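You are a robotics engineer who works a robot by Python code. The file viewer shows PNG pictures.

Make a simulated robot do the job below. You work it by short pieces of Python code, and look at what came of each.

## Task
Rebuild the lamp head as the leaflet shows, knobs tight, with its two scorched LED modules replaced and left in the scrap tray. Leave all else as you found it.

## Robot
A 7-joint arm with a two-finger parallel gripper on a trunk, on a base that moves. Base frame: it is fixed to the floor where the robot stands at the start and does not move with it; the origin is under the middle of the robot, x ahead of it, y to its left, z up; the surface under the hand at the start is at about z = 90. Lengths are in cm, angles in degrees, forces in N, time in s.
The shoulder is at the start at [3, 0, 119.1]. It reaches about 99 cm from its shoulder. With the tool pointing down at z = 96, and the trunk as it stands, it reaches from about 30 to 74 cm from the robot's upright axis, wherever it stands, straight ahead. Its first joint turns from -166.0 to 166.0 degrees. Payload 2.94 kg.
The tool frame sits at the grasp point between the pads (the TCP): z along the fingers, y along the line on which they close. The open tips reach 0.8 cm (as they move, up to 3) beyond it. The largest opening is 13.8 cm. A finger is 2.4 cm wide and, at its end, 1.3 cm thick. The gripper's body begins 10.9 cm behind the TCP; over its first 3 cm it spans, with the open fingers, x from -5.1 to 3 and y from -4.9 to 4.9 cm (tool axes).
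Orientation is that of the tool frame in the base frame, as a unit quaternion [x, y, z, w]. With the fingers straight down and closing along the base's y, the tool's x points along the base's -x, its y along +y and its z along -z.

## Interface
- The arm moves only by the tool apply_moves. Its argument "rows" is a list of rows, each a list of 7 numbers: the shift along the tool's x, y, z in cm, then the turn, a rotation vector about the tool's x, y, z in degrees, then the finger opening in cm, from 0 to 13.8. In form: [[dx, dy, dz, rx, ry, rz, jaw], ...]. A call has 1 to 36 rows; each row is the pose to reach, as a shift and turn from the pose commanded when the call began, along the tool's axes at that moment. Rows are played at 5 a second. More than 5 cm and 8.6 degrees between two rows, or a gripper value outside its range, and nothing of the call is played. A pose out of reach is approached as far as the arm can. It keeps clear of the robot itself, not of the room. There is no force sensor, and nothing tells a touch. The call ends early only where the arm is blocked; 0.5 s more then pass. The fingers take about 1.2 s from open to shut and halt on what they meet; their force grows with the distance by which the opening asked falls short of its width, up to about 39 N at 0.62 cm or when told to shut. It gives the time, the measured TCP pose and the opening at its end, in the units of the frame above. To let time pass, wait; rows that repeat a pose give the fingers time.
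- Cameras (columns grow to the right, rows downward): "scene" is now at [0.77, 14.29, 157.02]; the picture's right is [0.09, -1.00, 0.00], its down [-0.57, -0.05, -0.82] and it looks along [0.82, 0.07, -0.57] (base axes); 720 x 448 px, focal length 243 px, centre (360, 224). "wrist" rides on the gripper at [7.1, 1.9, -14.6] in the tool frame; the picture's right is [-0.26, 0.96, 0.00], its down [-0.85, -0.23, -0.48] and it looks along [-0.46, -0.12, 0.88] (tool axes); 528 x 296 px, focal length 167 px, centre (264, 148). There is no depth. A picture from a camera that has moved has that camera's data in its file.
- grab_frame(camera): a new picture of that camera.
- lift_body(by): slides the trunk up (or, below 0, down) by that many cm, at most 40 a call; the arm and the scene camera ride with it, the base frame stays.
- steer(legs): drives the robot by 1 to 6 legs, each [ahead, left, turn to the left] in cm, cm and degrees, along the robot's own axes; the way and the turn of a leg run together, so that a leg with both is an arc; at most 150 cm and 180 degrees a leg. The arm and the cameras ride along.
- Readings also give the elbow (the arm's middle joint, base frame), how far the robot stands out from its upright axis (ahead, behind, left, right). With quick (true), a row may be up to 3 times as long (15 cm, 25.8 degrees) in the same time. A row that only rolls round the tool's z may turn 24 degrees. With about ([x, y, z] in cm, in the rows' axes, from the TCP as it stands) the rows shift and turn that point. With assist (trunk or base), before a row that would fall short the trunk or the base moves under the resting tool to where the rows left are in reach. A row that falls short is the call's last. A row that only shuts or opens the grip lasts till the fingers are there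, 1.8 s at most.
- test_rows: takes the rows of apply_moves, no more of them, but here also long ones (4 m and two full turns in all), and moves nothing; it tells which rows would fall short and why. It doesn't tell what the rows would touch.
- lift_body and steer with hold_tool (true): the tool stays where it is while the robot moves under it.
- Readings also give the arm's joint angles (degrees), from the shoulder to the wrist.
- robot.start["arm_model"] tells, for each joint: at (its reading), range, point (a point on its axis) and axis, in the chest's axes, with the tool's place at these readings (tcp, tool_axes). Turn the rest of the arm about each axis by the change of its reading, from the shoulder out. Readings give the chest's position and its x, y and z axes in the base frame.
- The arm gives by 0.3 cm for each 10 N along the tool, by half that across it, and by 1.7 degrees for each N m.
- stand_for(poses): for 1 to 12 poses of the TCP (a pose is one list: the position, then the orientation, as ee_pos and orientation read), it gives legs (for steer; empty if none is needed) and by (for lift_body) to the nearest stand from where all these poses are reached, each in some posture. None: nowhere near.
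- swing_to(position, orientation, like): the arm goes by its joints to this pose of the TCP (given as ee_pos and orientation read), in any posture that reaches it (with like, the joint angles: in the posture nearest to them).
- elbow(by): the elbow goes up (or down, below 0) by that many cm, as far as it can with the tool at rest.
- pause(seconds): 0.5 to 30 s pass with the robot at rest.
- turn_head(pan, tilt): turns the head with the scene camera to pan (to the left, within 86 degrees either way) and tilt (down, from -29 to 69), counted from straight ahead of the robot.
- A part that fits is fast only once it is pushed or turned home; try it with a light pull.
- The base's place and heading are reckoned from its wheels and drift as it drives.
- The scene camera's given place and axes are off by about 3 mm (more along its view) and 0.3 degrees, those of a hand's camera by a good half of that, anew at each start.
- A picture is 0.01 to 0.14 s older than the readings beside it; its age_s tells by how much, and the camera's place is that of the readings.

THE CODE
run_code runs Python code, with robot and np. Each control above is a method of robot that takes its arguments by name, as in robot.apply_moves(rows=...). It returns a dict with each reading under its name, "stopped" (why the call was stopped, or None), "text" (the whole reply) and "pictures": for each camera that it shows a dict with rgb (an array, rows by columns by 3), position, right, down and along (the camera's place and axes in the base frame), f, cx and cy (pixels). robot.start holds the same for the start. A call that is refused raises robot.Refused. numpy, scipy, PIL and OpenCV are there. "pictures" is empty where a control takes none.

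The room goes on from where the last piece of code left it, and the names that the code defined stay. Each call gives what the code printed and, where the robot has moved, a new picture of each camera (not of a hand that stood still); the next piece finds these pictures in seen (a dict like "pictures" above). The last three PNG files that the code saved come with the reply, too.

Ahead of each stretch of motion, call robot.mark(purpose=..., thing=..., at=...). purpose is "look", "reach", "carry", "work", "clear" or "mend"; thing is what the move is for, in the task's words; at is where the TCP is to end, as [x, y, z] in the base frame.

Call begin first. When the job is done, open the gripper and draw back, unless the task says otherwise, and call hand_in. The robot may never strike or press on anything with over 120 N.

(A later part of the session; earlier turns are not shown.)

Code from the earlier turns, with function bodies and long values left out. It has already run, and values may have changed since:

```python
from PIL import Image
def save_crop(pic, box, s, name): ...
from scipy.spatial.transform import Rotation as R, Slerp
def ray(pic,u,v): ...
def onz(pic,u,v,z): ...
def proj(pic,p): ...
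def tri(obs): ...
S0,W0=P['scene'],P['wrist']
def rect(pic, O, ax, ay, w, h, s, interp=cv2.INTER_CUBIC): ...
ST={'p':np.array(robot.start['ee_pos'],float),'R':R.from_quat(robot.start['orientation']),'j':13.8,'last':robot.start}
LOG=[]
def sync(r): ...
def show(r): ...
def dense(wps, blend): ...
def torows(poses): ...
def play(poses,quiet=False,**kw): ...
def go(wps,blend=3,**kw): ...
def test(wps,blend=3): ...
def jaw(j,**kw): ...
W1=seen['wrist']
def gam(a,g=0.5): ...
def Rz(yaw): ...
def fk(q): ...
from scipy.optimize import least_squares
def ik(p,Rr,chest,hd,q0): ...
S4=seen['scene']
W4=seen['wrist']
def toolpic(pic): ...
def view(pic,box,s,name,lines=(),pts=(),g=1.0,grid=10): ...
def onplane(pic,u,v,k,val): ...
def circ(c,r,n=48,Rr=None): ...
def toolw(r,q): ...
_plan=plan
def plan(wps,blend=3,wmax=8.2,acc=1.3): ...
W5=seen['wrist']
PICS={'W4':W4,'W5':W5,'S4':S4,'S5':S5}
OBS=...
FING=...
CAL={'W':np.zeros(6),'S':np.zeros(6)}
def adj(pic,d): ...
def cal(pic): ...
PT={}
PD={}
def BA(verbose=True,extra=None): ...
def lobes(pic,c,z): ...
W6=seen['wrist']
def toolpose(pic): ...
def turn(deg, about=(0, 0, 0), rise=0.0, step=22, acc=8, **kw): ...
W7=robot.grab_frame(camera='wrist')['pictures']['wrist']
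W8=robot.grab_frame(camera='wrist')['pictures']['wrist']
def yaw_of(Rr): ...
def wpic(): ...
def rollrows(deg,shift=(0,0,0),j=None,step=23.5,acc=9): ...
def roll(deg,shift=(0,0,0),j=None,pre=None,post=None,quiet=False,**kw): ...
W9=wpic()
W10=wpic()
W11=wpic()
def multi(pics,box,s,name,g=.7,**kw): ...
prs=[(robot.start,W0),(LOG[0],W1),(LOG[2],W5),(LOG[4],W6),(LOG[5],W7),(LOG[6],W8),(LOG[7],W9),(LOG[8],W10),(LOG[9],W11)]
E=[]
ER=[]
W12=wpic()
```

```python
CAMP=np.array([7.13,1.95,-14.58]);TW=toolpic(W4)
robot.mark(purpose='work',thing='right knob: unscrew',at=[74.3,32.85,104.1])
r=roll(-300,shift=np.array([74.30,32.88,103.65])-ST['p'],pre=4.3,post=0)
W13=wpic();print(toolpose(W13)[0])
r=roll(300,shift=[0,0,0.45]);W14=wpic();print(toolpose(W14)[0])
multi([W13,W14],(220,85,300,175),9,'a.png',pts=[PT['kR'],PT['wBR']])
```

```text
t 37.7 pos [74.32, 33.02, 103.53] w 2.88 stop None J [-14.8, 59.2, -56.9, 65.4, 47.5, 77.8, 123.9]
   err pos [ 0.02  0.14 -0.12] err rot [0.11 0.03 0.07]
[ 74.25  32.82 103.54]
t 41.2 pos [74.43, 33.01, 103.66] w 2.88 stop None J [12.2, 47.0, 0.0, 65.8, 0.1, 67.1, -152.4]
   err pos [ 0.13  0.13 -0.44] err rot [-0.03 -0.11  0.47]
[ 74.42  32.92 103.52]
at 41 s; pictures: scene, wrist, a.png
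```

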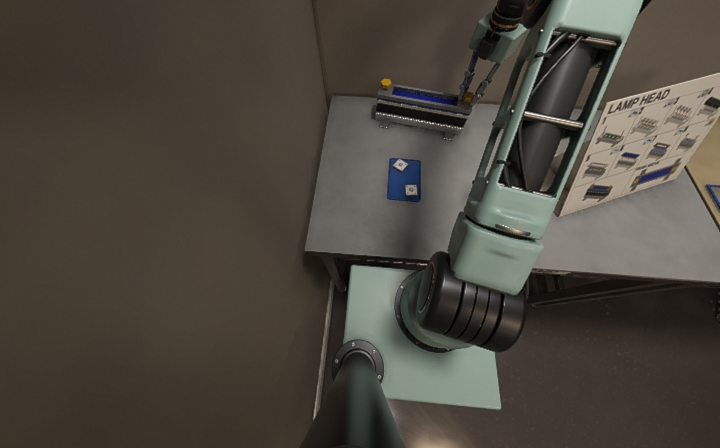

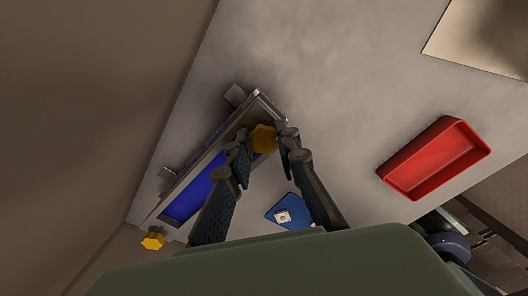

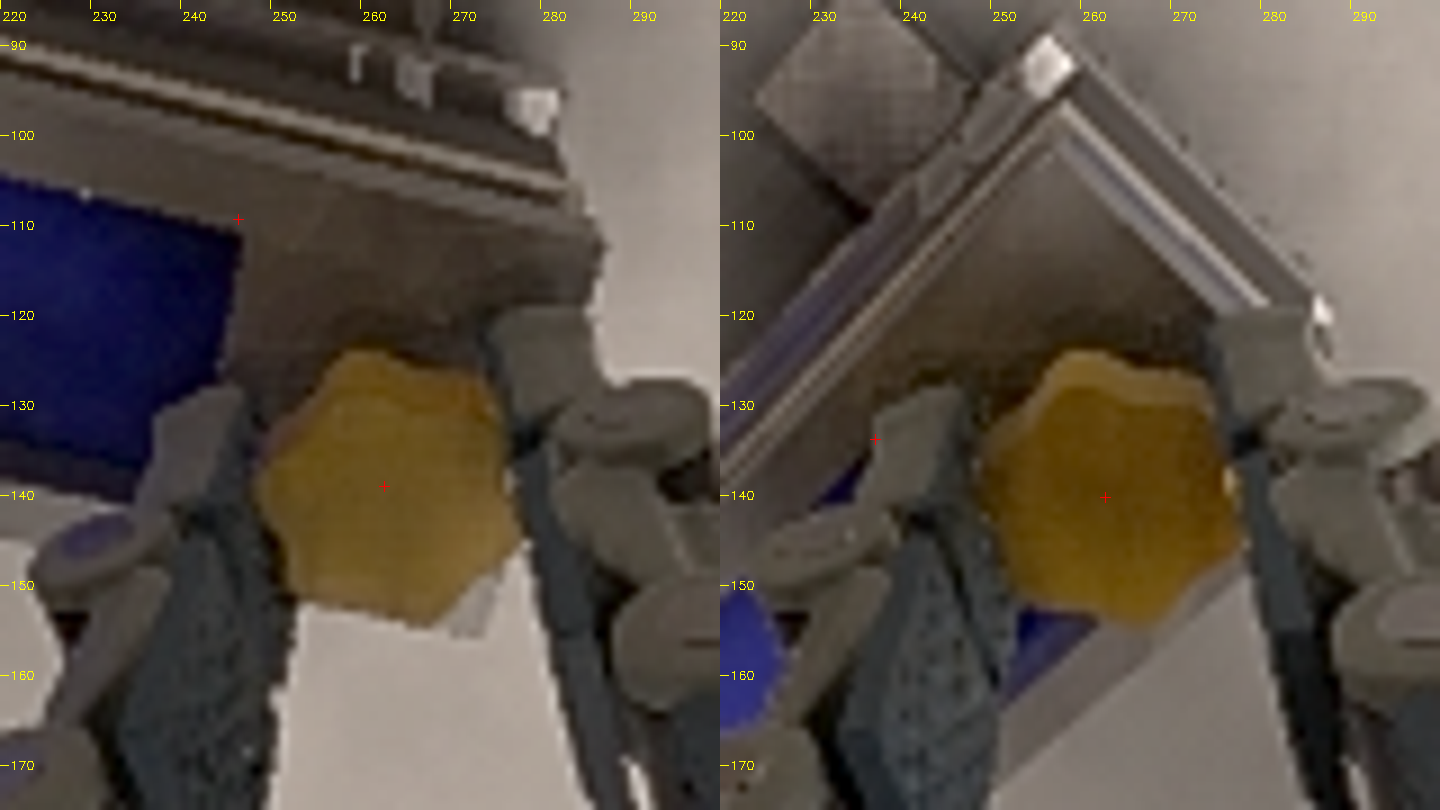

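```python
def zerr():
    w=wpic(); return (ST['last']['ee_pos'][2]+toolpose(w)[0][2])/2-ST['p'][2],w
z0=103.65;nR=3
for k in range(3):
    z0+=0.11
    r=roll(-300,shift=np.array([74.30,32.9,z0])-ST['p'],pre=4.3,post=0,quiet=True)
    if r['stopped']: break
    e0,w0=zerr()
    r=roll(300,shift=[0,0,0.55]);nR+=1
    e1,w1=zerr(); print(nR,e0,e1)
    if r['stopped'] or e1>-0.33: break
multi([w0,w1],(220,85,300,175),9,'a.png',pts=[PT['kR'],PT['wBR']])
```

```text
t 49.1 pos [74.31, 32.94, 103.86] w 2.88 stop None J [12.0, 47.0, -0.2, 65.6, 0.2, 67.3, -152.3]
   err pos [ 0.01  0.04 -0.45] err rot [-0.03 -0.11  0.33]
4 -0.0951505351500117 -0.5108307273000037
t 57.1 pos [74.37, 32.77, 104.23] w 2.88 stop None J [12.9, 46.7, 1.3, 65.1, -1.0, 67.9, -151.6]
   err pos [ 0.07 -0.13 -0.19] err rot [ 0.12 -0.4   0.36]
5 -0.13230398940001464 -0.1589032931000105
at 57 s; pictures: scene, wrist, a.png
```

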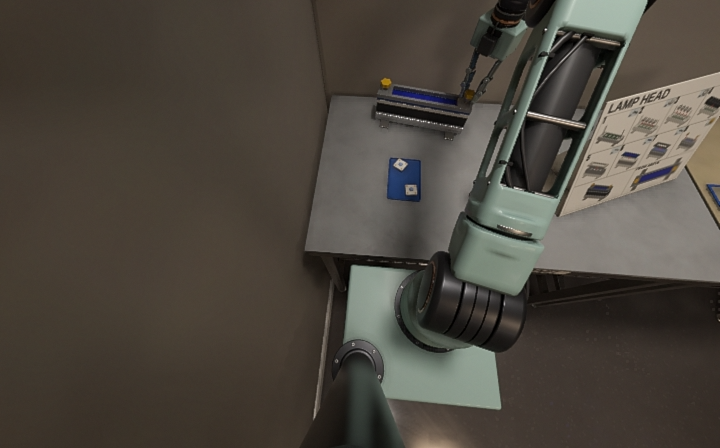

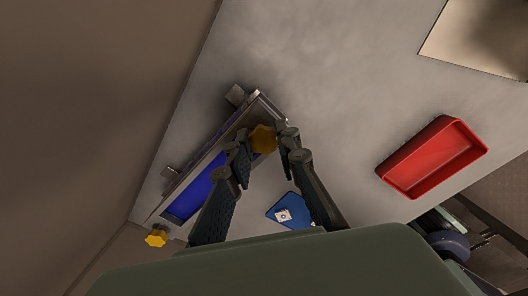

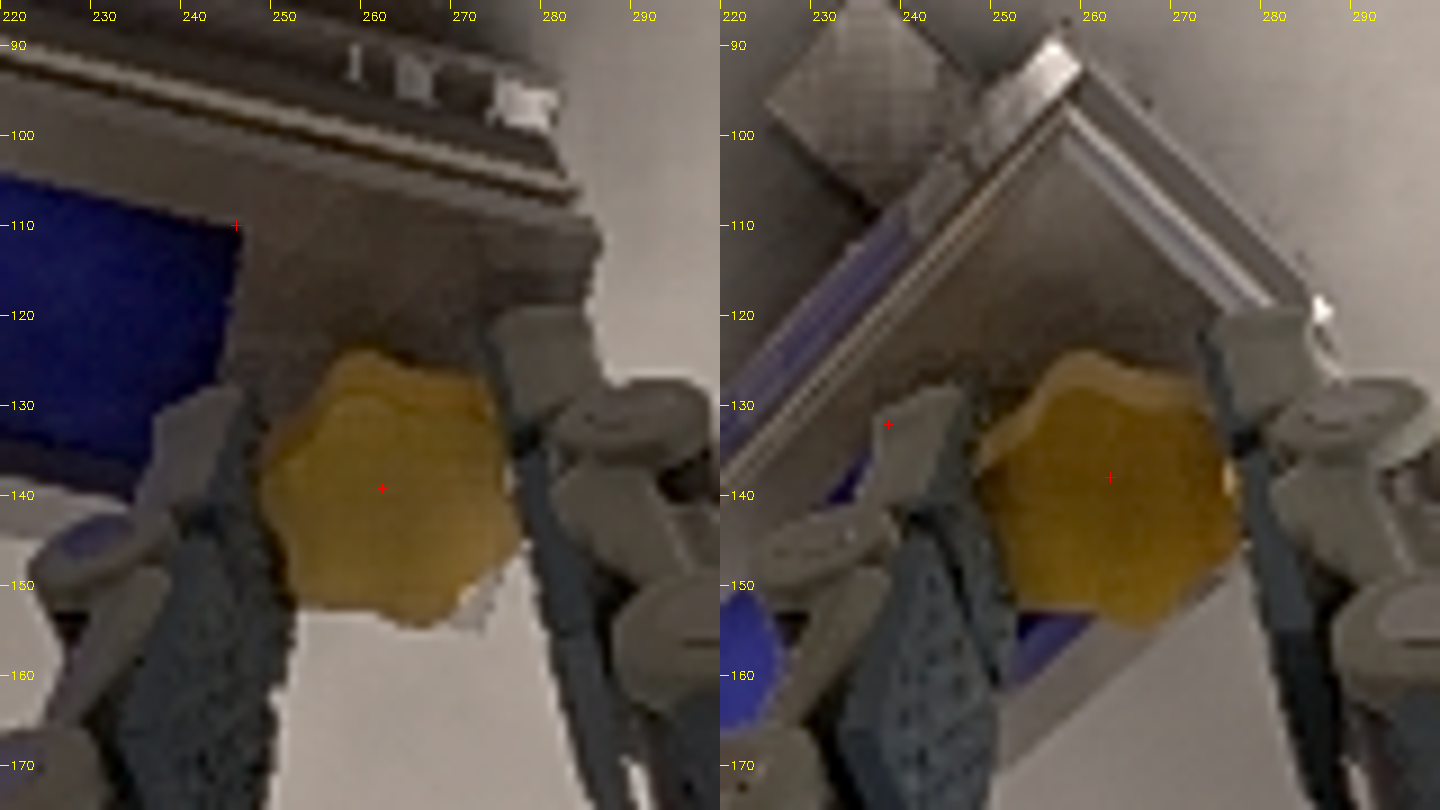

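```python
def patches(items,name,h=12,s=12,g=.7,cols=5):
    ims=[]
    for it in items:
        pic,u,v=it[:3]; u=int(round(u));v=int(round(v))
        im=view(pic,(u-h,v-h,u+h,v+h),s,None,g=g,grid=5,pts=it[3] if len(it)>3 else ()); ims.append(im)
    while len(ims)%cols: ims.append(ims[0]*0)
    Image.fromarray(np.concatenate([np.concatenate(ims[i:i+cols],1) for i in range(0,len(ims),cols)],0)).save(name)
W15=w1
pc=tri([(cal(W4),163.5,85),(cal(W5),343,173),(cal(W8),423,53)]);print(pc)
m2=PT['m2'];m1=tri([(cal(W7),125.5,180.5),(cal(S4),411.3,189.5)])[0];print(m1)
it=[(cal(w),*proj(cal(w),pc[0])) for w in (W4,W5,W6,W8,W15)]+[(cal(w),*proj(cal(w),m2)) for w in (W4,W5,W6,W7,W8)]+[(cal(w),*proj(cal(w),PT['kL'])) for w in (W8,W15)]+[(cal(w),*proj(cal(w),m1)) for w in (W6,W7,S4)]
patches(it,'a.png')
```

```text
(array([62.63, 11.64, 90.15]), [array([ 0.2, -0.1]), array([-0.1,  0.8]), array([-0.5, -1.2])])
[46.04 44.88 91.82]
at 57 s; pictures: a.png
```

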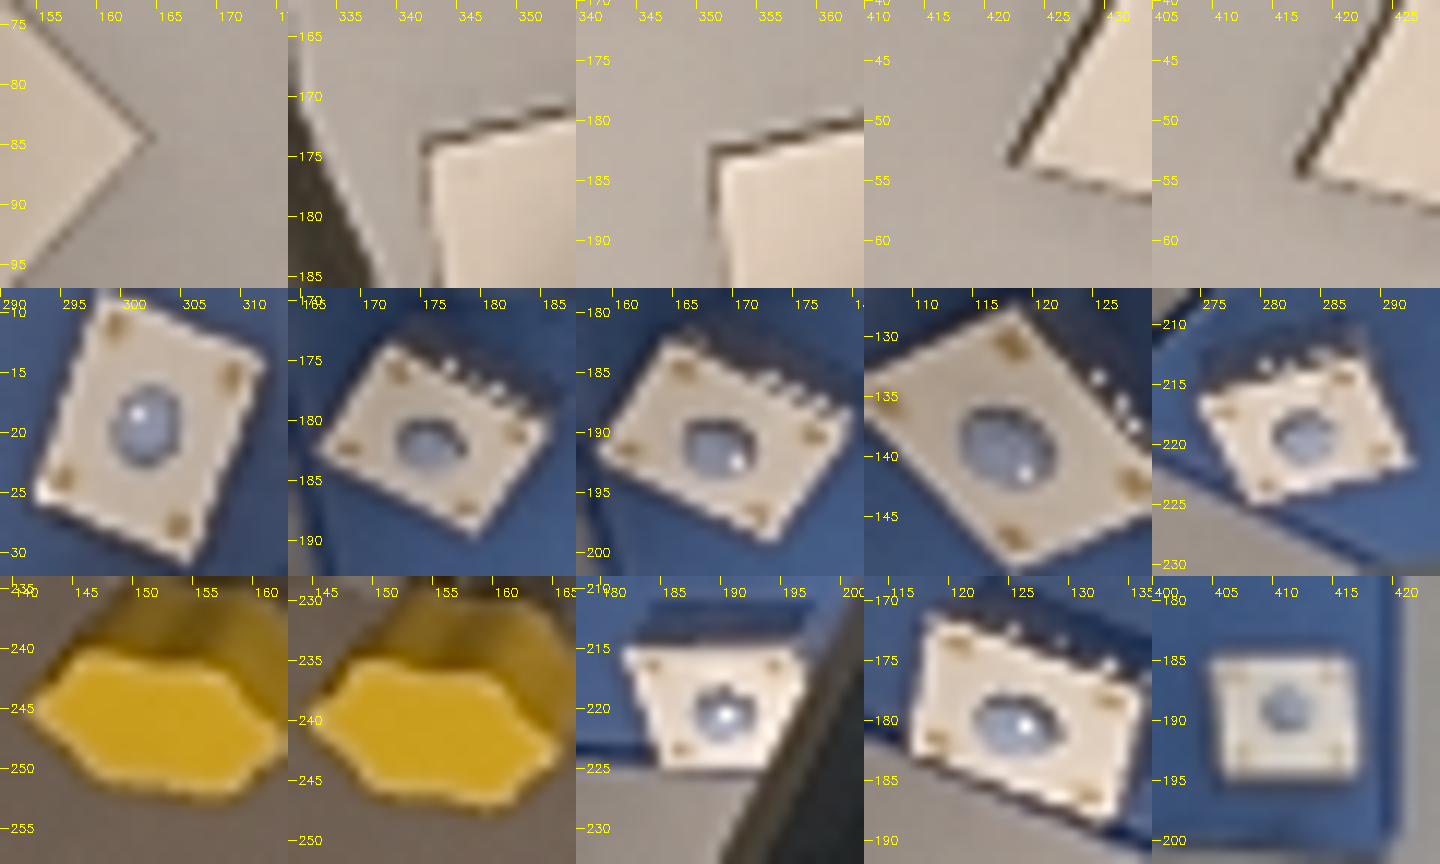

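```python
def diag(q):
    q=np.c_[np.array(q,float),np.ones(4)];p=np.cross(np.cross(q[0],q[2]),np.cross(q[1],q[3]));return p[:2]/p[2]
PICS.update(W6=W6,W7=W7,W8=W8,W15=W15,W9=W9)
OBS=[o for o in OBS if o[1]!='m2']
pads=dict(W4=[(299.5,11),(309.3,15.3),(304.7,28),(295.3,24)],W5=[(173,176),(183,181.3),(178.3,187.5),(169,182.3)],W6=[(166,184.7),(176.7,190.3),(171.7,197.2),(161.3,191.6)],W7=[(118.3,130.7),(128.3,142.3),(118.2,146.7),(108,135.7)],W8=[(276,217.3),(286.8,214.3),(290,220.6),(279.3,223.5)])
for k,q in pads.items(): OBS.append((k,'m2',*diag(q),.25))
OBS+=[('W7','m1',*diag([(121,173.5),(133.3,178.3),(131,186.3),(119.3,181.7)]),.3),('W6','m1',189,220.1,.4),('S4','m1',411,189.7,.3),('S4','m2',400.5,164.5,.5),
('W4','leaf',164.3,84.6,.4),('W5','leaf',341.8,174.5,.4),('W6','leaf',352.2,183.3,.4),('W8','leaf',423.3,53.7,.4),('W15','leaf',418.3,54.8,.4),
('W8','kL',152,246.4,.4),('W15','kL',155,241.2,.4),('W6','wBL',35,61.8,.4),('W6','wFL',49.5,102.3,.4),('W6','wBR',247.3,113,.3),('W6','kR',264,143.2,.3),('W9','wBR',245.3,112.2,.3)]
import inspect
def BA(verbose=True,extra=None):
    names=sorted({o[1] for o in OBS}); pn=[k for k in PICS if k[0]=='W']; ws=sorted({f[0] for f in FING})
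    x0=[np.zeros(12),np.zeros(6*len(pn)),[1.15],[1.5]*len(ws)]
    for n in names: x0.append(tri([(PICS[o[0]],o[2],o[3]) for o in OBS if o[1]==n])[0])
    x0=np.concatenate(x0); i1=12+6*len(pn); i2=i1+1+len(ws)
    def un(x):
        pics={k:(adj(p,x[:6]+x[12+6*pn.index(k):18+6*pn.index(k)]) if k[0]=='W' else adj(p,x[6:12])) for k,p in PICS.items()}
        return pics,{n:x[i2+3*i:i2+3*i+3] for i,n in enumerate(names)}
    def f(x):
        pics,pts=un(x); res=[(proj(pics[o[0]],pts[o[1]])-o[2:4])/o[4] for o in OBS]
        T=adj(TW,x[:6])
        for w,s,xs,u,v in FING: res.append((proj(T,[xs*x[i1],s*w/2,x[i1+1+ws.index(w)]])-[u,v])/.6)
        res+= [x[:6]/[.17,.17,.25,.17,.17,.17],x[6:12]/[.3,.3,.5,.3,.3,.3],x[12:i1]/np.tile([.06,.06,.06,.1,.1,.1],len(pn)),[(x[i1]-1.17)/.05]]
        if extra: res.append(extra(pts))
        return np.concatenate(res)
    s=least_squares(f,x0,loss='soft_l1',f_scale=2); x=s.x
    C=np.linalg.inv(s.jac.T@s.jac); sd=np.sqrt(np.diag(C))
    CAL['W'],CAL['S']=x[:6],x[6:12]; pics,pts=un(x); PT.update(pts); PD.update(pics)
    print('cost',s.cost,'calW',x[:6],sd[:6],'calS',x[6:12],'pad hw',x[i1],'tips',dict(zip(ws,np.round(x[i1+1:i2],2).tolist())))
    if verbose:
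        for i,n in enumerate(names): print(n,pts[n],sd[i2+3*i:i2+3*i+3],[(o[0],np.round(proj(pics[o[0]],pts[n])-o[2:4],1).tolist()) for o in OBS if o[1]==n])
def lev(p): return np.array([p['kL'][2]-p['kR'][2],p['wBL'][2]-p['wBR'][2],p['wFL'][2]-p['wBL'][2],p['wFR'][2]-p['wBR'][2],p['m1'][2]-p['m2'][2]])/.04
BA(extra=lev)
for k,q in pads.items():
    qq=np.array([onz(PD[k],u,v,PT['m2'][2]) for u,v in q]);d=qq-qq.mean(0);print(k,np.linalg.norm(d,axis=1),np.degrees(np.angle(-np.exp(4j*np.arctan2(d[:,1],d[:,0])).sum()))/4)
```

```text
cost 16.79609585450773 calW [ 0.06 -0.07 -0.09  0.01  0.01 -0.05] [0.04 0.11 0.19 0.11 0.1  0.12] calS [ 0.24 -0.05  0.11  0.01  0.25  0.13] pad hw 1.1605623291698355 tips {5.02: 2.55, 6.43: 2.5, 13.81: 0.46}
kL [ 75.74  57.71 102.68] [0.08 0.1  0.24] [('W4', [0.1, 0.0]), ('W5', [0.0, 0.4]), ('S4', [0.2, -0.0]), ('W8', [-0.4, -0.1]), ('W15', [0.2, 0.0])]
kR [ 74.37  32.84 102.69] [0.05 0.04 0.24] [('W4', [-0.1, -0.1]), ('W5', [0.0, 0.1]), ('W6', [-0.1, -0.1])]
leaf [62.53 11.95 90.52] [0.12 0.14 0.31] [('W4', [-0.2, 0.1]), ('W5', [0.4, 0.1]), ('W6', [-0.6, 0.4]), ('W8', [-0.1, 0.0]), ('W15', [-0.1, -0.3])]
m1 [46.21 44.96 91.8 ] [0.13 0.1  0.27] [('W7', [-0.3, -0.1]), ('W6', [0.9, 0.1]), ('S4', [0.0, -0.1])]
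m2 [54.5  49.06 91.81] [0.1  0.08 0.27] [('W4', [0.1, 0.1]), ('W5', [-0.0, -0.1]), ('W6', [-0.1, -0.0]), ('W7', [0.1, -0.1]), ('W8', [0.4, 0.1]), ('S4', [-0.0, 0.2])]
wBL [ 77.53  55.27 100.37] [0.07 0.1  0.24] [('W4', [-0.3, 0.1]), ('W5', [-0.1, 0.2]), ('S4', [0.2, 0.1]), ('W6', [-0.2, -0.0])]
wBR [ 76.44  35.05 100.38] [0.05 0.04 0.24] [('W4', [0.1, -0.1]), ('W5', [-0.0, 0.1]), ('S4', [-0.2, 0.0]), ('W6', [0.1, -0.1]), ('W9', [0.0, 0.0])]
wFL [ 73.66  55.44 100.39] [0.07 0.1  0.24] [('W4', [-0.0, -0.1]), ('W5', [-0.1, -0.5]), ('S4', [-0.3, -0.1]), ('W6', [0.1, 0.2])]
wFR [ 72.56  35.26 100.38] [0.09 0.08 0.25] [('W4', [0.0, 0.0]), ('S4', [0.1, 0.0])]
W4 [1.7  1.67 1.69 1.66] -27.156211043688348
W5 [1.66 1.66 1.67 1.59] -28.57862709709982
W6 [1.68 1.66 1.72 1.63] -28.843304736576844
W7 [1.67 1.63 1.64 1.63] -27.421247626899504
W8 [1.73 1.75 1.74 1.77] -26.62690723960642
at 57 s; pictures: none, as the robot has not moved
```

```python
ST['yaw']=145.7
def gy(wps,blend=3,wmax=18,acc=1.3,post=None,quiet=False):
    # waypoints (p,yaw,jaw,v) with the tool pointing down
    w2=[];y0=yaw_of(ST['R']);y0+=360*round((ST['yaw']-y0)/360);assert abs(y0-ST['yaw'])<10
    for p,y,j,v in wps:
        assert abs(y-y0)<179; w2.append((np.array(p,float),Rz(y),j,v)); y0=y
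    tilt=np.degrees(np.arccos(-ST['R'].apply([0,0,1])[2].clip(-1,1)))
    ps=_plan(w2,blend,wmax if tilt<1e-3 else 8.2,acc)
    if post is not None: ps=ps+[ps[-1],(ps[-1][0],ps[-1][1],post)]
    r=play(ps,quiet=quiet)
    ST['yaw']=y0 if not r['stopped'] else yaw_of(ST['R'])
    return r
KR=np.array([64.5,26.0])
robot.mark(purpose='carry',thing='right knob',at=[*KR,93.15])
p=ST['p']
r=gy([([p[0],p[1],107.3],145.7,0,1.5),([*KR,103],45.7,0,3),([*KR,94.3],25.7,0,2.5),([*KR,93.15],25.7,0,.5)],blend=[1.2,4,0])
e,W16=zerr();print(e)
```

```text
Traceback (most recent call last):
  File "code30", line 17, in <module>
    r=gy([([p[0],p[1],107.3],145.7,0,1.5),([*KR,103],45.7,0,3),([*KR,94.3],25.7,0,2.5),([*KR,93.15],25.7,0,.5)],blend=[1.2,4,0])
  File "code30", line 11, in gy
    r=play(ps,quiet=quiet)
  File "code4", line 53, in play
    r=robot.apply_moves(rows=torows(ch),**kw)
Refused: row 4 steps farther than a row can; nothing moved
at 57 s; pictures: scene, wrist
```

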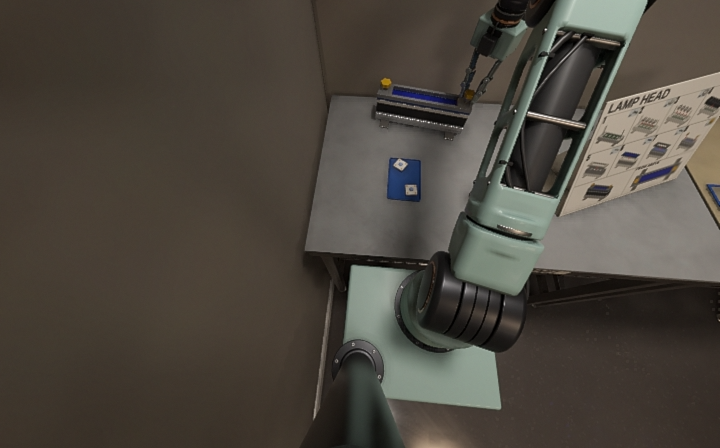

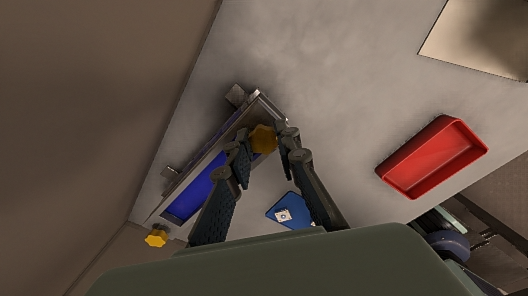

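```python
gy.__defaults__=(3,8.2,1.3,None,False)
r=gy([([p[0],p[1],107.3],135.7,0,1.5),([*KR,103],65.7,0,3),([*KR,94.3],25.7,0,2.5),([*KR,93.15],25.7,0,.5)],blend=[1.2,4,0])
e,W16=zerr();print(e)
```

```text
t 61.3 pos [64.68, 25.93, 93.15] w 2.88 stop None J [3.9, 45.8, -23.8, 92.5, 23.5, 46.7, -57.5]
   err pos [ 0.18 -0.07  0.  ] err rot [0.   0.   0.43]
0.02079104050000069
at 61 s; pictures: scene, wrist
```

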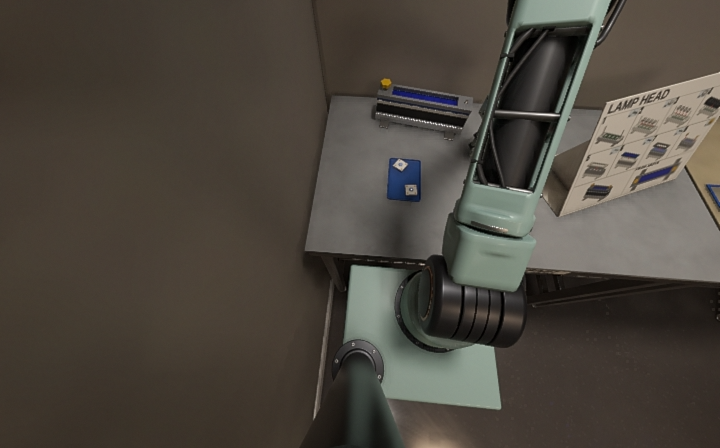

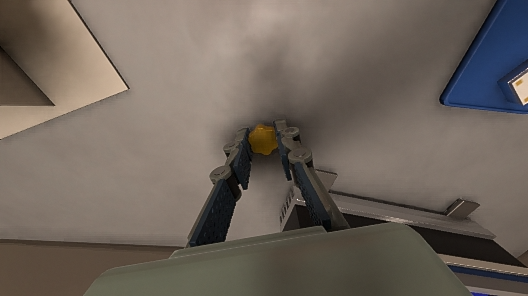

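```python
print(proj(cal(W16),PT['leaf']))
view(cal(W16),(220,100,310,180),12,'a.png',g=.7)
view(cal(W16),(270,160,528,296),6,'b.png',g=.6)
view(cal(seen['scene']),(360,70,490,150),11,'c.png',g=.7)
patches([(cal(W16),129,89)],'d.png',cols=1)
```

```text
[128.97  87.84]
at 61 s; pictures: b.png, c.png, d.png
```

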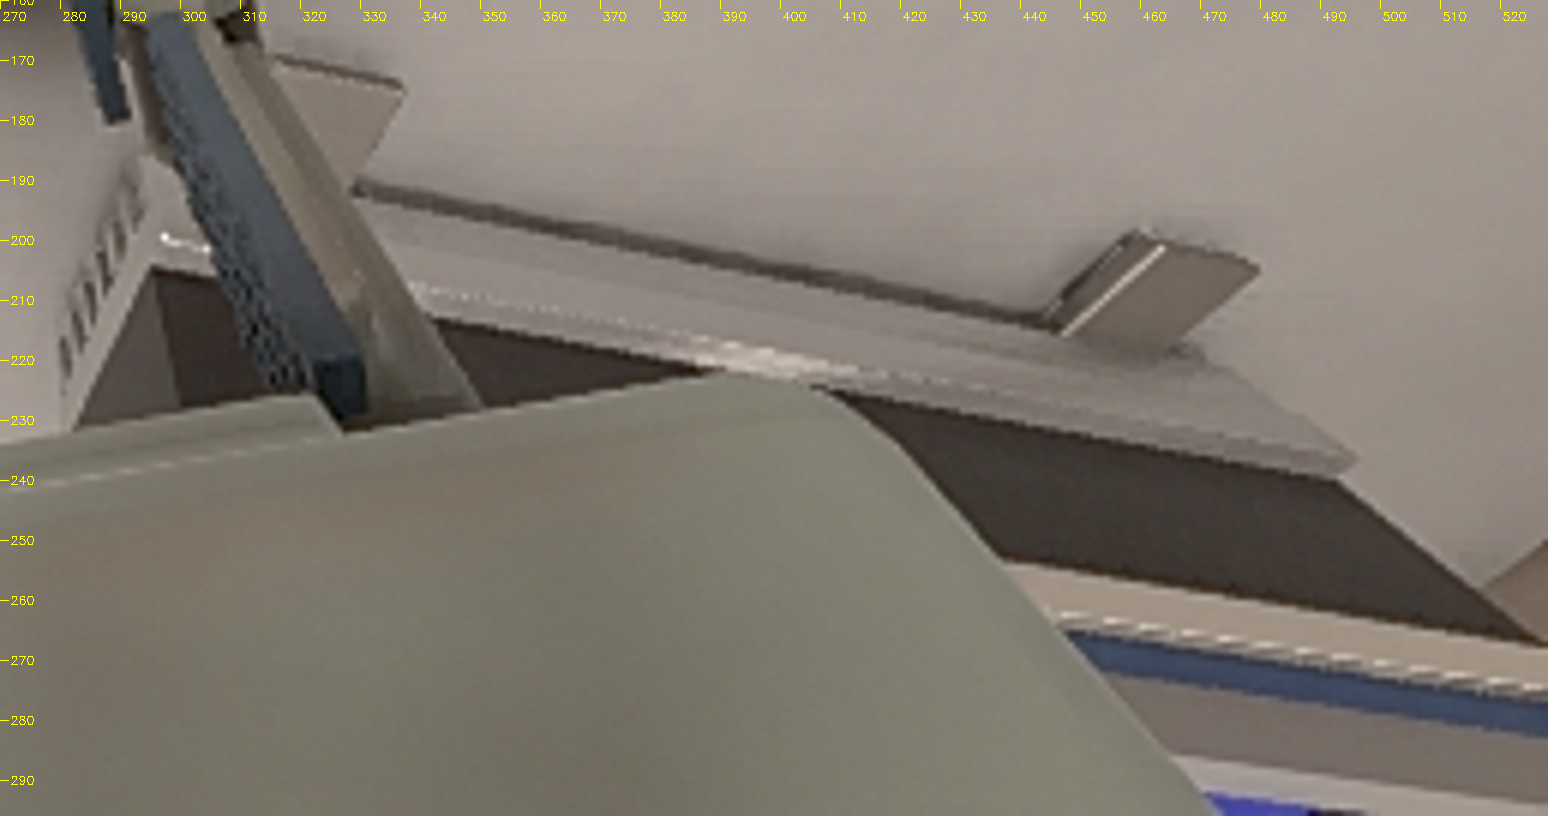

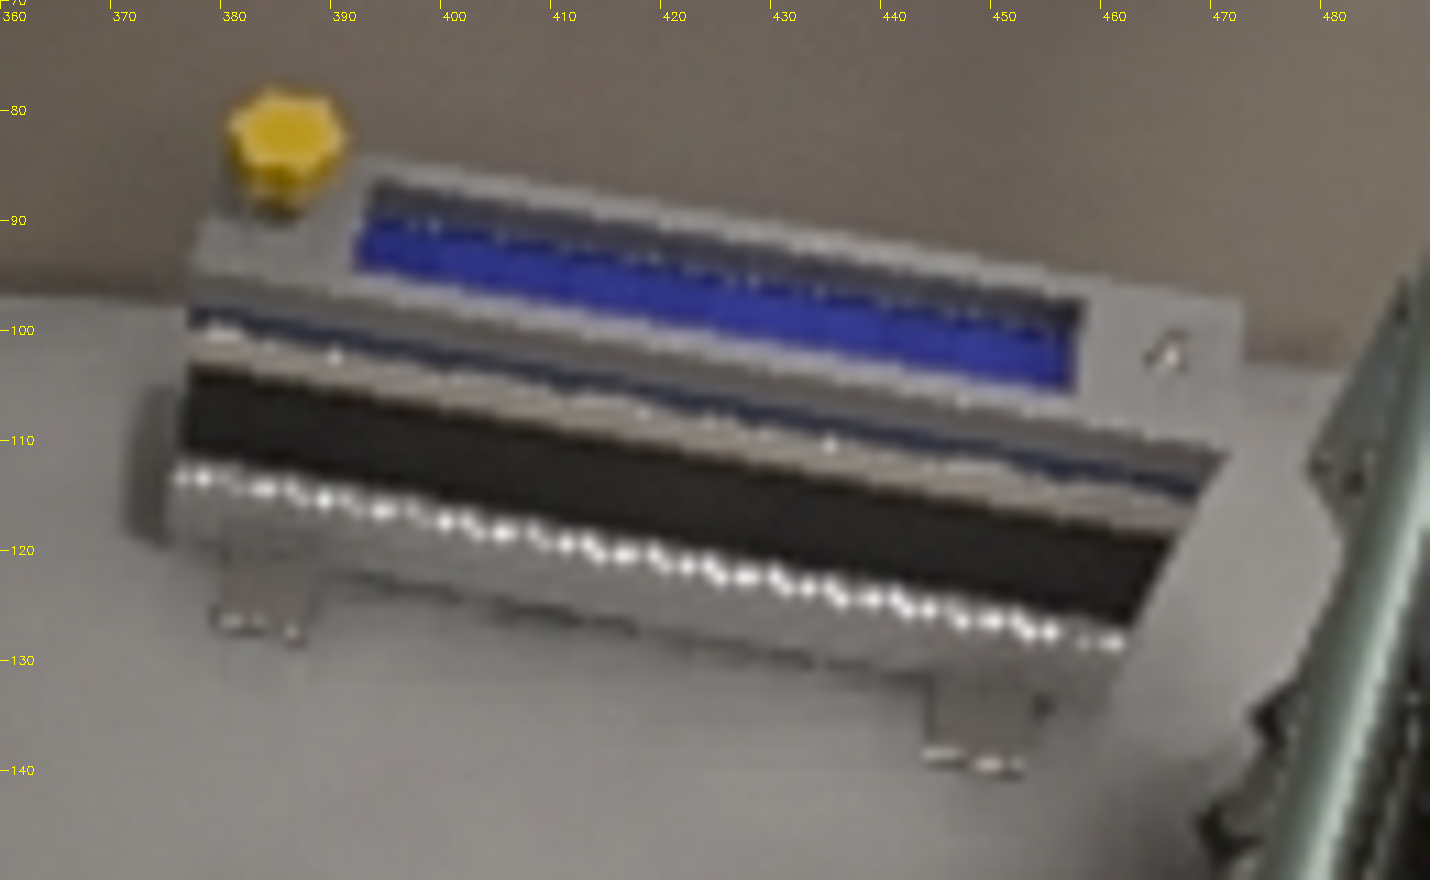

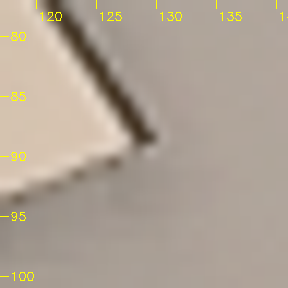

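View /workdir/runs/start0/a.png

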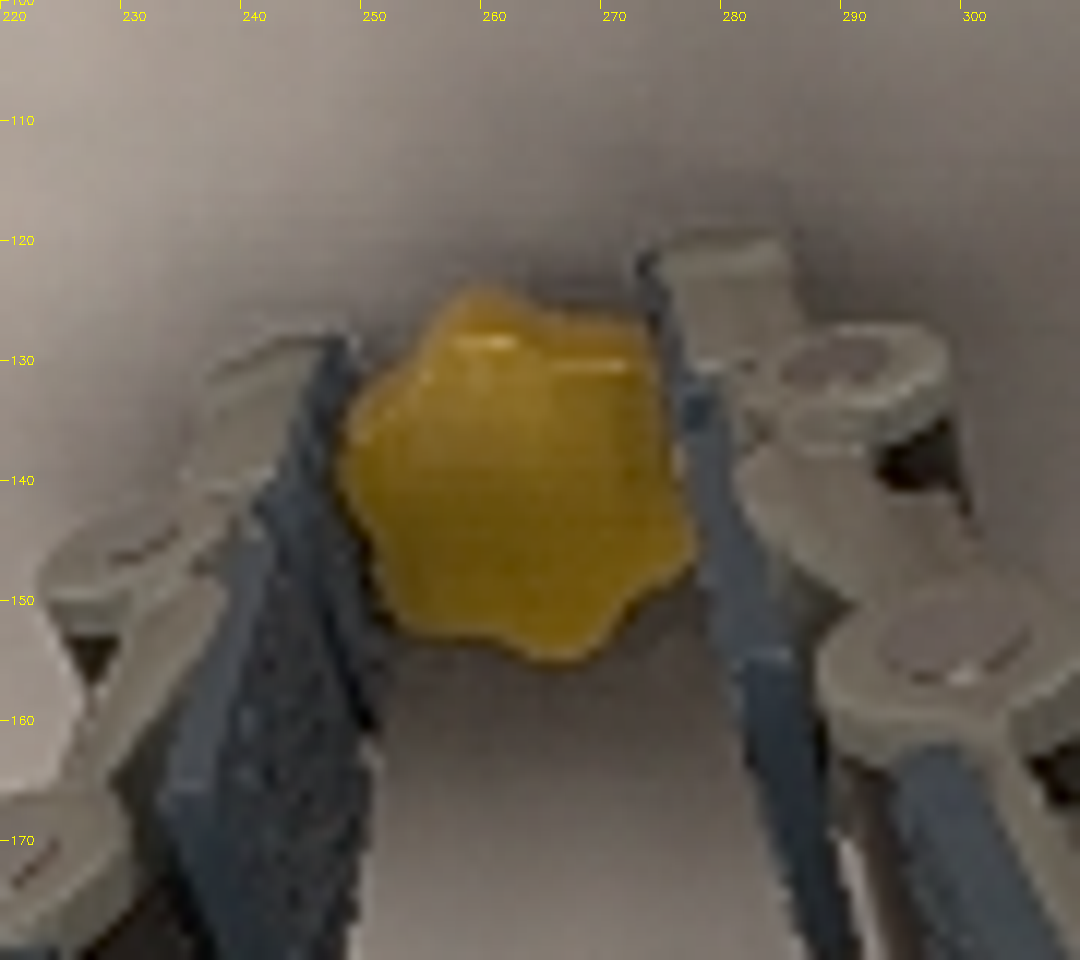

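```python
robot.mark(purpose='clear',thing='right knob',at=[*KR,99])
jaw(4.4,quiet=True);W17=wpic()
kL=np.array([75.67,57.76])
robot.mark(purpose='reach',thing='left knob',at=[*kL,103.5])
r=gy([([*KR,100],25.7,4.5,2.5),([68,38,108.5],-25,4.5,4),([*kL,108],-88,4.5,3.5),([*kL,106],-93.6,4.5,1.5)],blend=[3,5,1.5])
W18=wpic();print(r['elbow'],toolpose(W18)[0])
multi([W17,W18],(225,95,305,175),9,'a.png',pts=[PT['kL'],PT['wBL'],PT['wFL']])
```

```text
t 66.4 pos [75.69, 57.66, 105.91] w 4.43 stop None J [-28.0, 60.3, -47.1, 49.5, 39.9, 82.5, 93.4]
   err pos [ 0.02 -0.1  -0.09] err rot [-0.08 -0.08  0.11]
[40.71, 55.76, 134.67] [ 75.93  57.64 105.93]
at 66 s; pictures: scene, wrist, a.png
```

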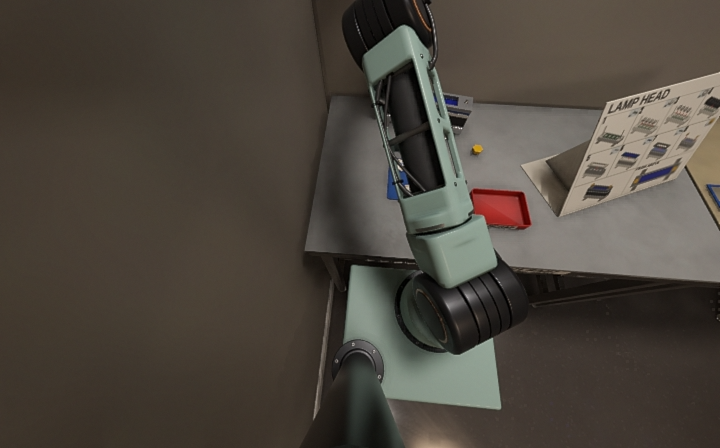

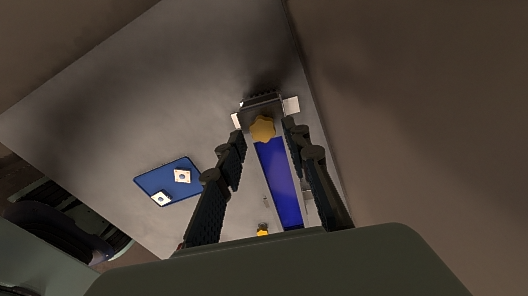

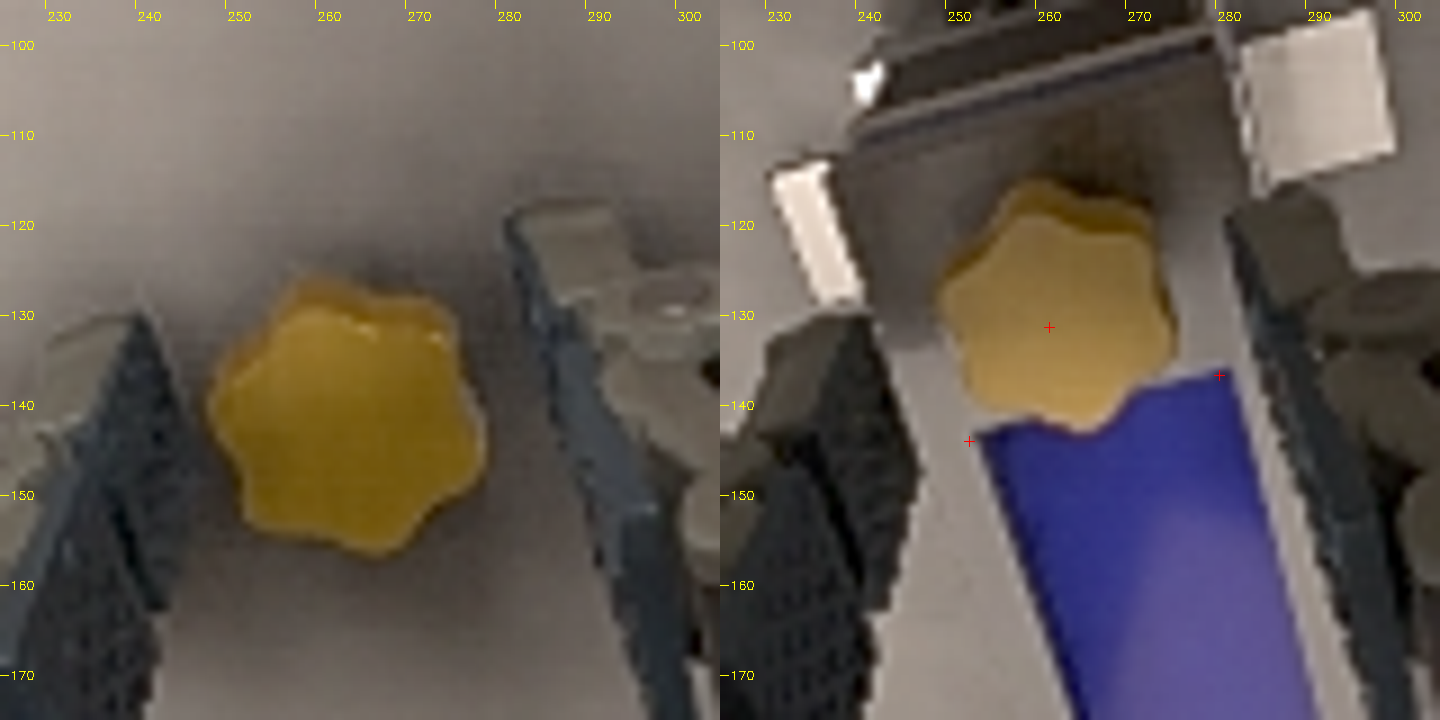

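```python
T=adj(TW,CAL['W'])
print('ref',onz(T,263,141,0.75))
c=[(249.3,128.3),(259,118.7),(272,121.3),(275.7,133.5),(266,143.3),(253,141)]
m,rr,a=lobes(T,c,3.24);print(m,rr,a)
off=ST['R'].apply([m[0],m[1],0]);print(off)
kLc=ST['p'][:2]+off[:2];print(kLc)
```

```text
ref [ 0.01 -0.03  0.75]
[ 0.06 -0.09  3.24] [1.55 1.55 1.61 1.56 1.61 1.68] -1.6976794137068516
[-0.09  0.06  0.  ]
[75.58 57.82]
at 66 s; pictures: none, as the robot has not moved
```

```python
kLc=np.array([75.61,57.81])
r=gy([([*kLc,103.5],-92.6,4.2,1.0)],post=0)
e0,W19=zerr();print(e0)
robot.mark(purpose='work',thing='left knob: unscrew',at=[*kLc,104.3])
r=roll(245,shift=[0,0,0.12],acc=6);ST['yaw']+=245
e1,W20=zerr();print(e1)
multi([W19,W20],(225,95,305,175),9,'a.png',pts=[PT['kL'],PT['wBL'],PT['wFL']])
```

```text
t 68.1 pos [75.69, 57.89, 103.37] w 2.86 stop None J [-28.4, 61.3, -46.2, 51.8, 40.1, 79.5, 91.8]
   err pos [ 0.08  0.08 -0.13] err rot [ 0.16 -0.17 -0.08]
-0.13277920584999947
t 71.3 pos [75.64, 57.96, 103.37] w 2.86 stop None J [-12.7, 54.8, -5.8, 51.6, 4.9, 73.9, -138.4]
   err pos [ 0.03  0.15 -0.25] err rot [-0.11  0.03  0.06]
-0.18650798935000523
at 71 s; pictures: scene, wrist, a.png
```

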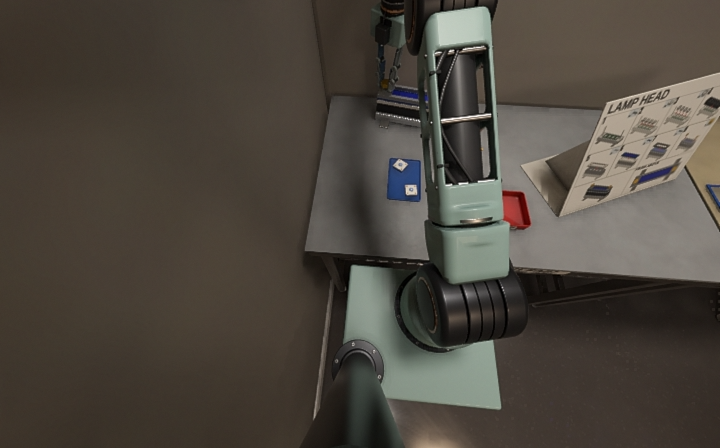

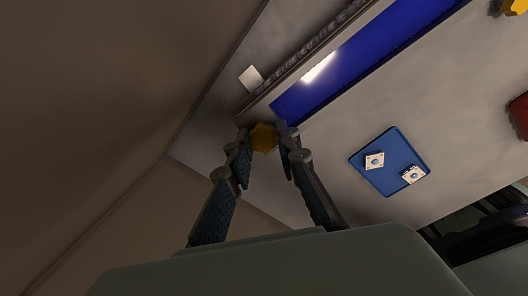

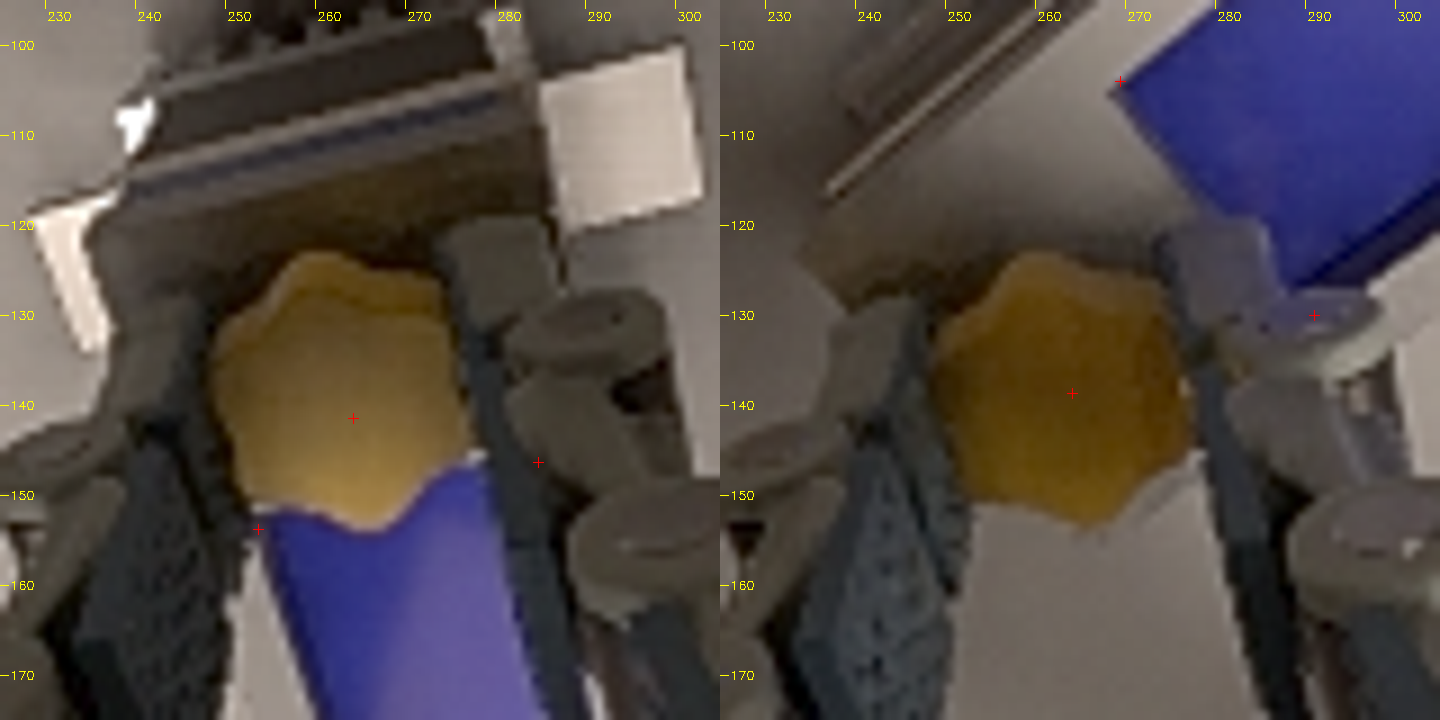

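```python
kLc=np.array([75.6,57.9]);z0=103.5;nL=1
for k in range(6):
    z0+=0.09
    r=roll(-240,shift=np.array([*kLc,z0])-ST['p'],pre=4.2,post=0,quiet=True)
    if r['stopped']: break
    e0,w0=zerr()
    up=0.1 if nL<3 else 0.5
    r=roll(240,shift=[0,0,up]);nL+=1
    e1,w1=zerr(); print(nL,e0,e1)
    if r['stopped'] or (up>.3 and e1>-0.3): break
multi([w0,w1],(225,95,305,175),9,'a.png',pts=[PT['kL'],PT['wBL'],PT['wFL']])
```

```text
t 78.4 pos [75.64, 57.97, 103.59] w 2.86 stop None J [-12.8, 54.8, -6.1, 51.0, 5.0, 74.4, -138.6]
   err pos [ 0.04  0.07 -0.1 ] err rot [-0.25 -0.06  0.19]
2 -0.10118083455000715 -0.16270781615000374
t 85.3 pos [75.65, 57.93, 103.56] w 2.86 stop None J [-12.6, 54.8, -5.7, 51.0, 4.7, 74.4, -138.6]
   err pos [ 0.05  0.03 -0.22] err rot [-0.08  0.14  0.19]
3 -0.12230054830001791 -0.1669680216500069
t 92.2 pos [75.7, 57.87, 103.82] w 2.86 stop None J [-12.4, 54.6, -5.2, 51.4, 4.3, 74.1, -138.4]
   err pos [ 0.1  -0.03 -0.45] err rot [-0.14 -0.08  0.19]
4 -0.21006600430001754 -0.5193140010500201
t 99.1 pos [75.73, 57.84, 103.78] w 2.86 stop None J [-12.8, 54.6, -6.3, 51.2, 5.3, 74.5, -138.7]
   err pos [ 0.13 -0.06 -0.58] err rot [-0.11  0.03  0.17]
5 -0.06073008090001508 -0.5623078962000108
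t 106.9 pos [75.56, 57.82, 104.19] w 2.86 stop None J [-12.5, 53.8, -5.4, 51.8, 4.5, 74.1, -138.2]
   err pos [-0.04 -0.08 -0.26] err rot [ 0.14 -0.39 -0.06]
6 -0.17384269140001152 -0.2393266765000135
at 107 s; pictures: scene, wrist, a.png
```

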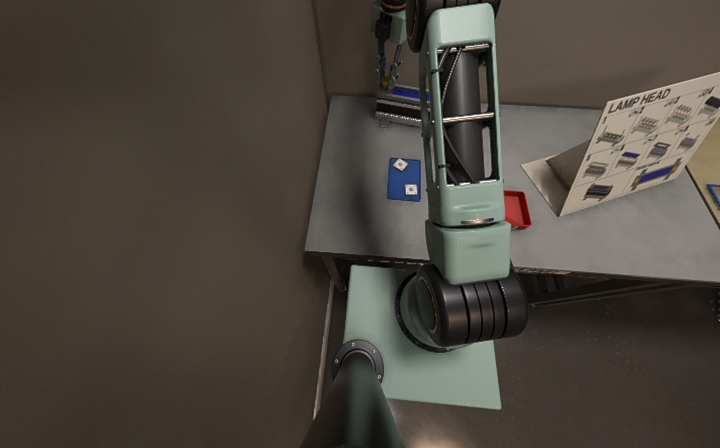

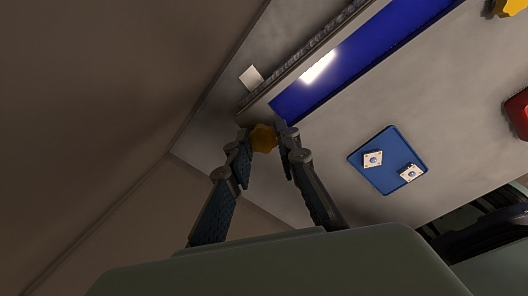

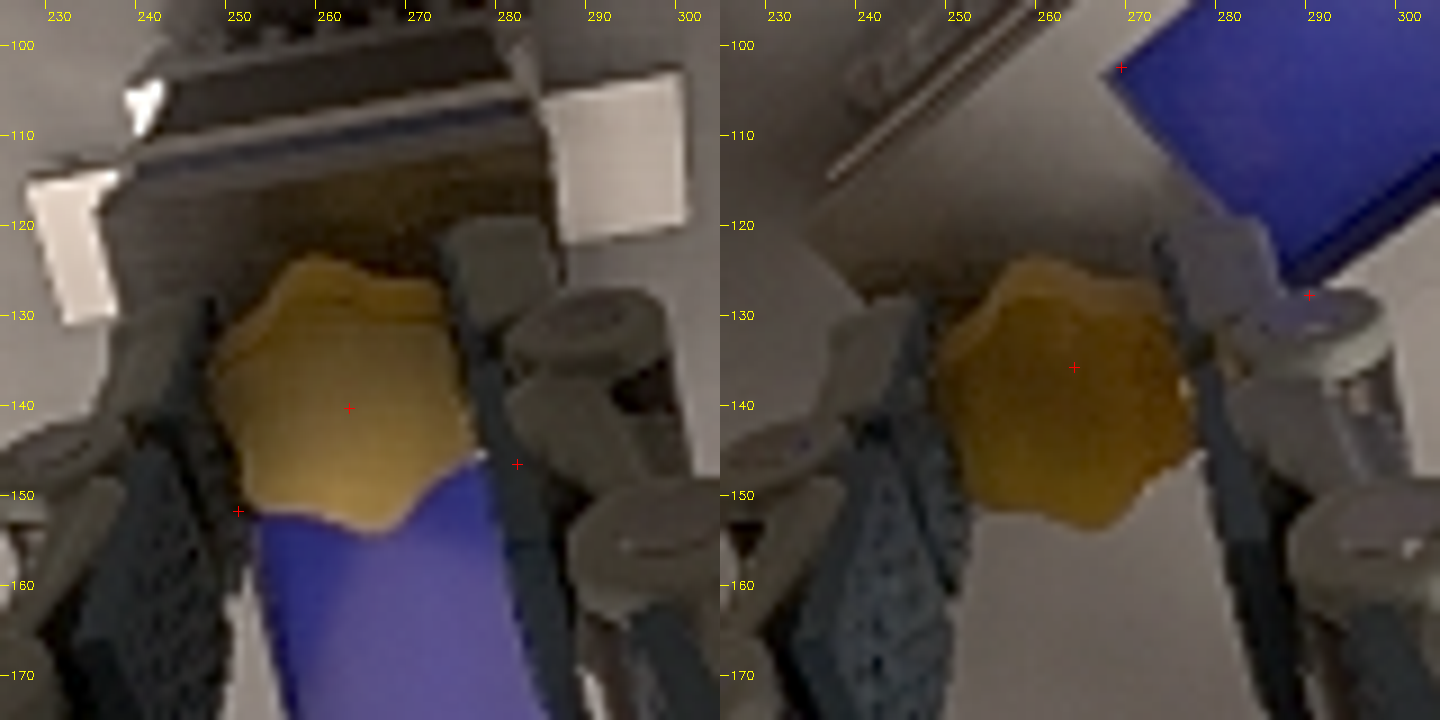

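```python
KL=np.array([63.5,57.0])
robot.mark(purpose='carry',thing='left knob',at=[*KL,93.2])
p=ST['p'].copy()
r=gy([(p+[0,0,.6],ST['yaw'],0,.5)]);e,_=zerr();print(e)
if e>-0.35:
    r=gy([([p[0],p[1],107.3],146,0,1.5),([*KL,104],115,0,3),([*KL,94.3],100,0,2.5),([*KL,93.2],100,0,.5)],blend=[1.2,4,0])
    e,W21=zerr();print(e)
```

```text
t 107.7 pos [75.54, 57.99, 104.92] w 2.86 stop None J [-12.5, 53.6, -5.4, 51.3, 4.4, 74.9, -138.1]
   err pos [-0.06  0.09 -0.13] err rot [ 0.14 -0.39 -0.06]
-0.10934623315000636
t 110.7 pos [63.58, 56.98, 93.23] w 2.86 stop None J [-24.2, 44.2, -16.2, 92.6, 15.8, 45.2, -92.9]
   err pos [ 0.08 -0.02  0.03] err rot [-0.05 -0.41  0.23]
0.11865616519999378
at 111 s; pictures: scene, wrist
```

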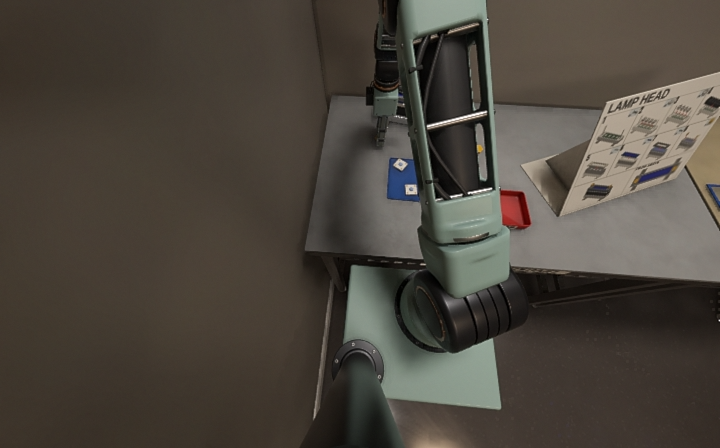

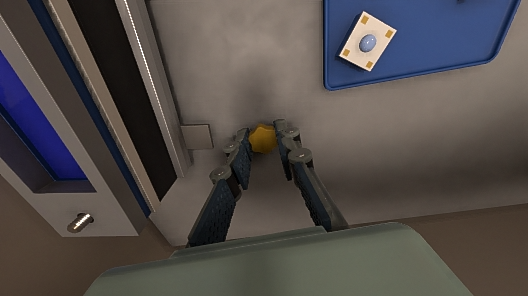

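```python
LC=np.array([75.05,45.3]);LY=-3.15
def L2W(a,l,z,C=None,Y=None):
    C=LC if C is None else C;Y=np.radians(LY if Y is None else Y)
    return np.array([C[0]+a*np.cos(Y)-l*np.sin(Y),C[1]+a*np.sin(Y)+l*np.cos(Y),z])
def W2L(p,C=None,Y=None):
    C=LC if C is None else C;Y=np.radians(LY if Y is None else Y);d=np.array(p[:2])-C
    return np.array([d[0]*np.cos(Y)+d[1]*np.sin(Y),-d[0]*np.sin(Y)+d[1]*np.cos(Y),p[2]])
def rectL(a,l,z,**k): return np.array([L2W(sa*a,sl*l,z,**k) for sa,sl in [(-1,-1),(-1,1),(1,1),(1,-1),(-1,-1)]])
for k in ('kR','kL','wFL','wBL','wBR','wFR'): print(k,W2L(PT[k]))
view(cal(W21),(30,130,230,260),8,'a.png',g=.6,lines=[rectL(1.94,10.1,100.38)])
view(cal(W21),(0,0,200,130),8,'b.png',g=.6)
view(cal(W21),(320,0,420,95),10,'c.png',g=.8,pts=[PT['m2']])
```

```text
kR [  0.01 -12.47 102.69]
kL [  0.01  12.43 102.68]
wFL [ -1.95  10.05 100.39]
wBL [  1.93  10.1  100.37]
wBR [  1.95 -10.16 100.38]
wFR [ -1.94 -10.17 100.38]
at 111 s; pictures: a.png, b.png, c.png
```

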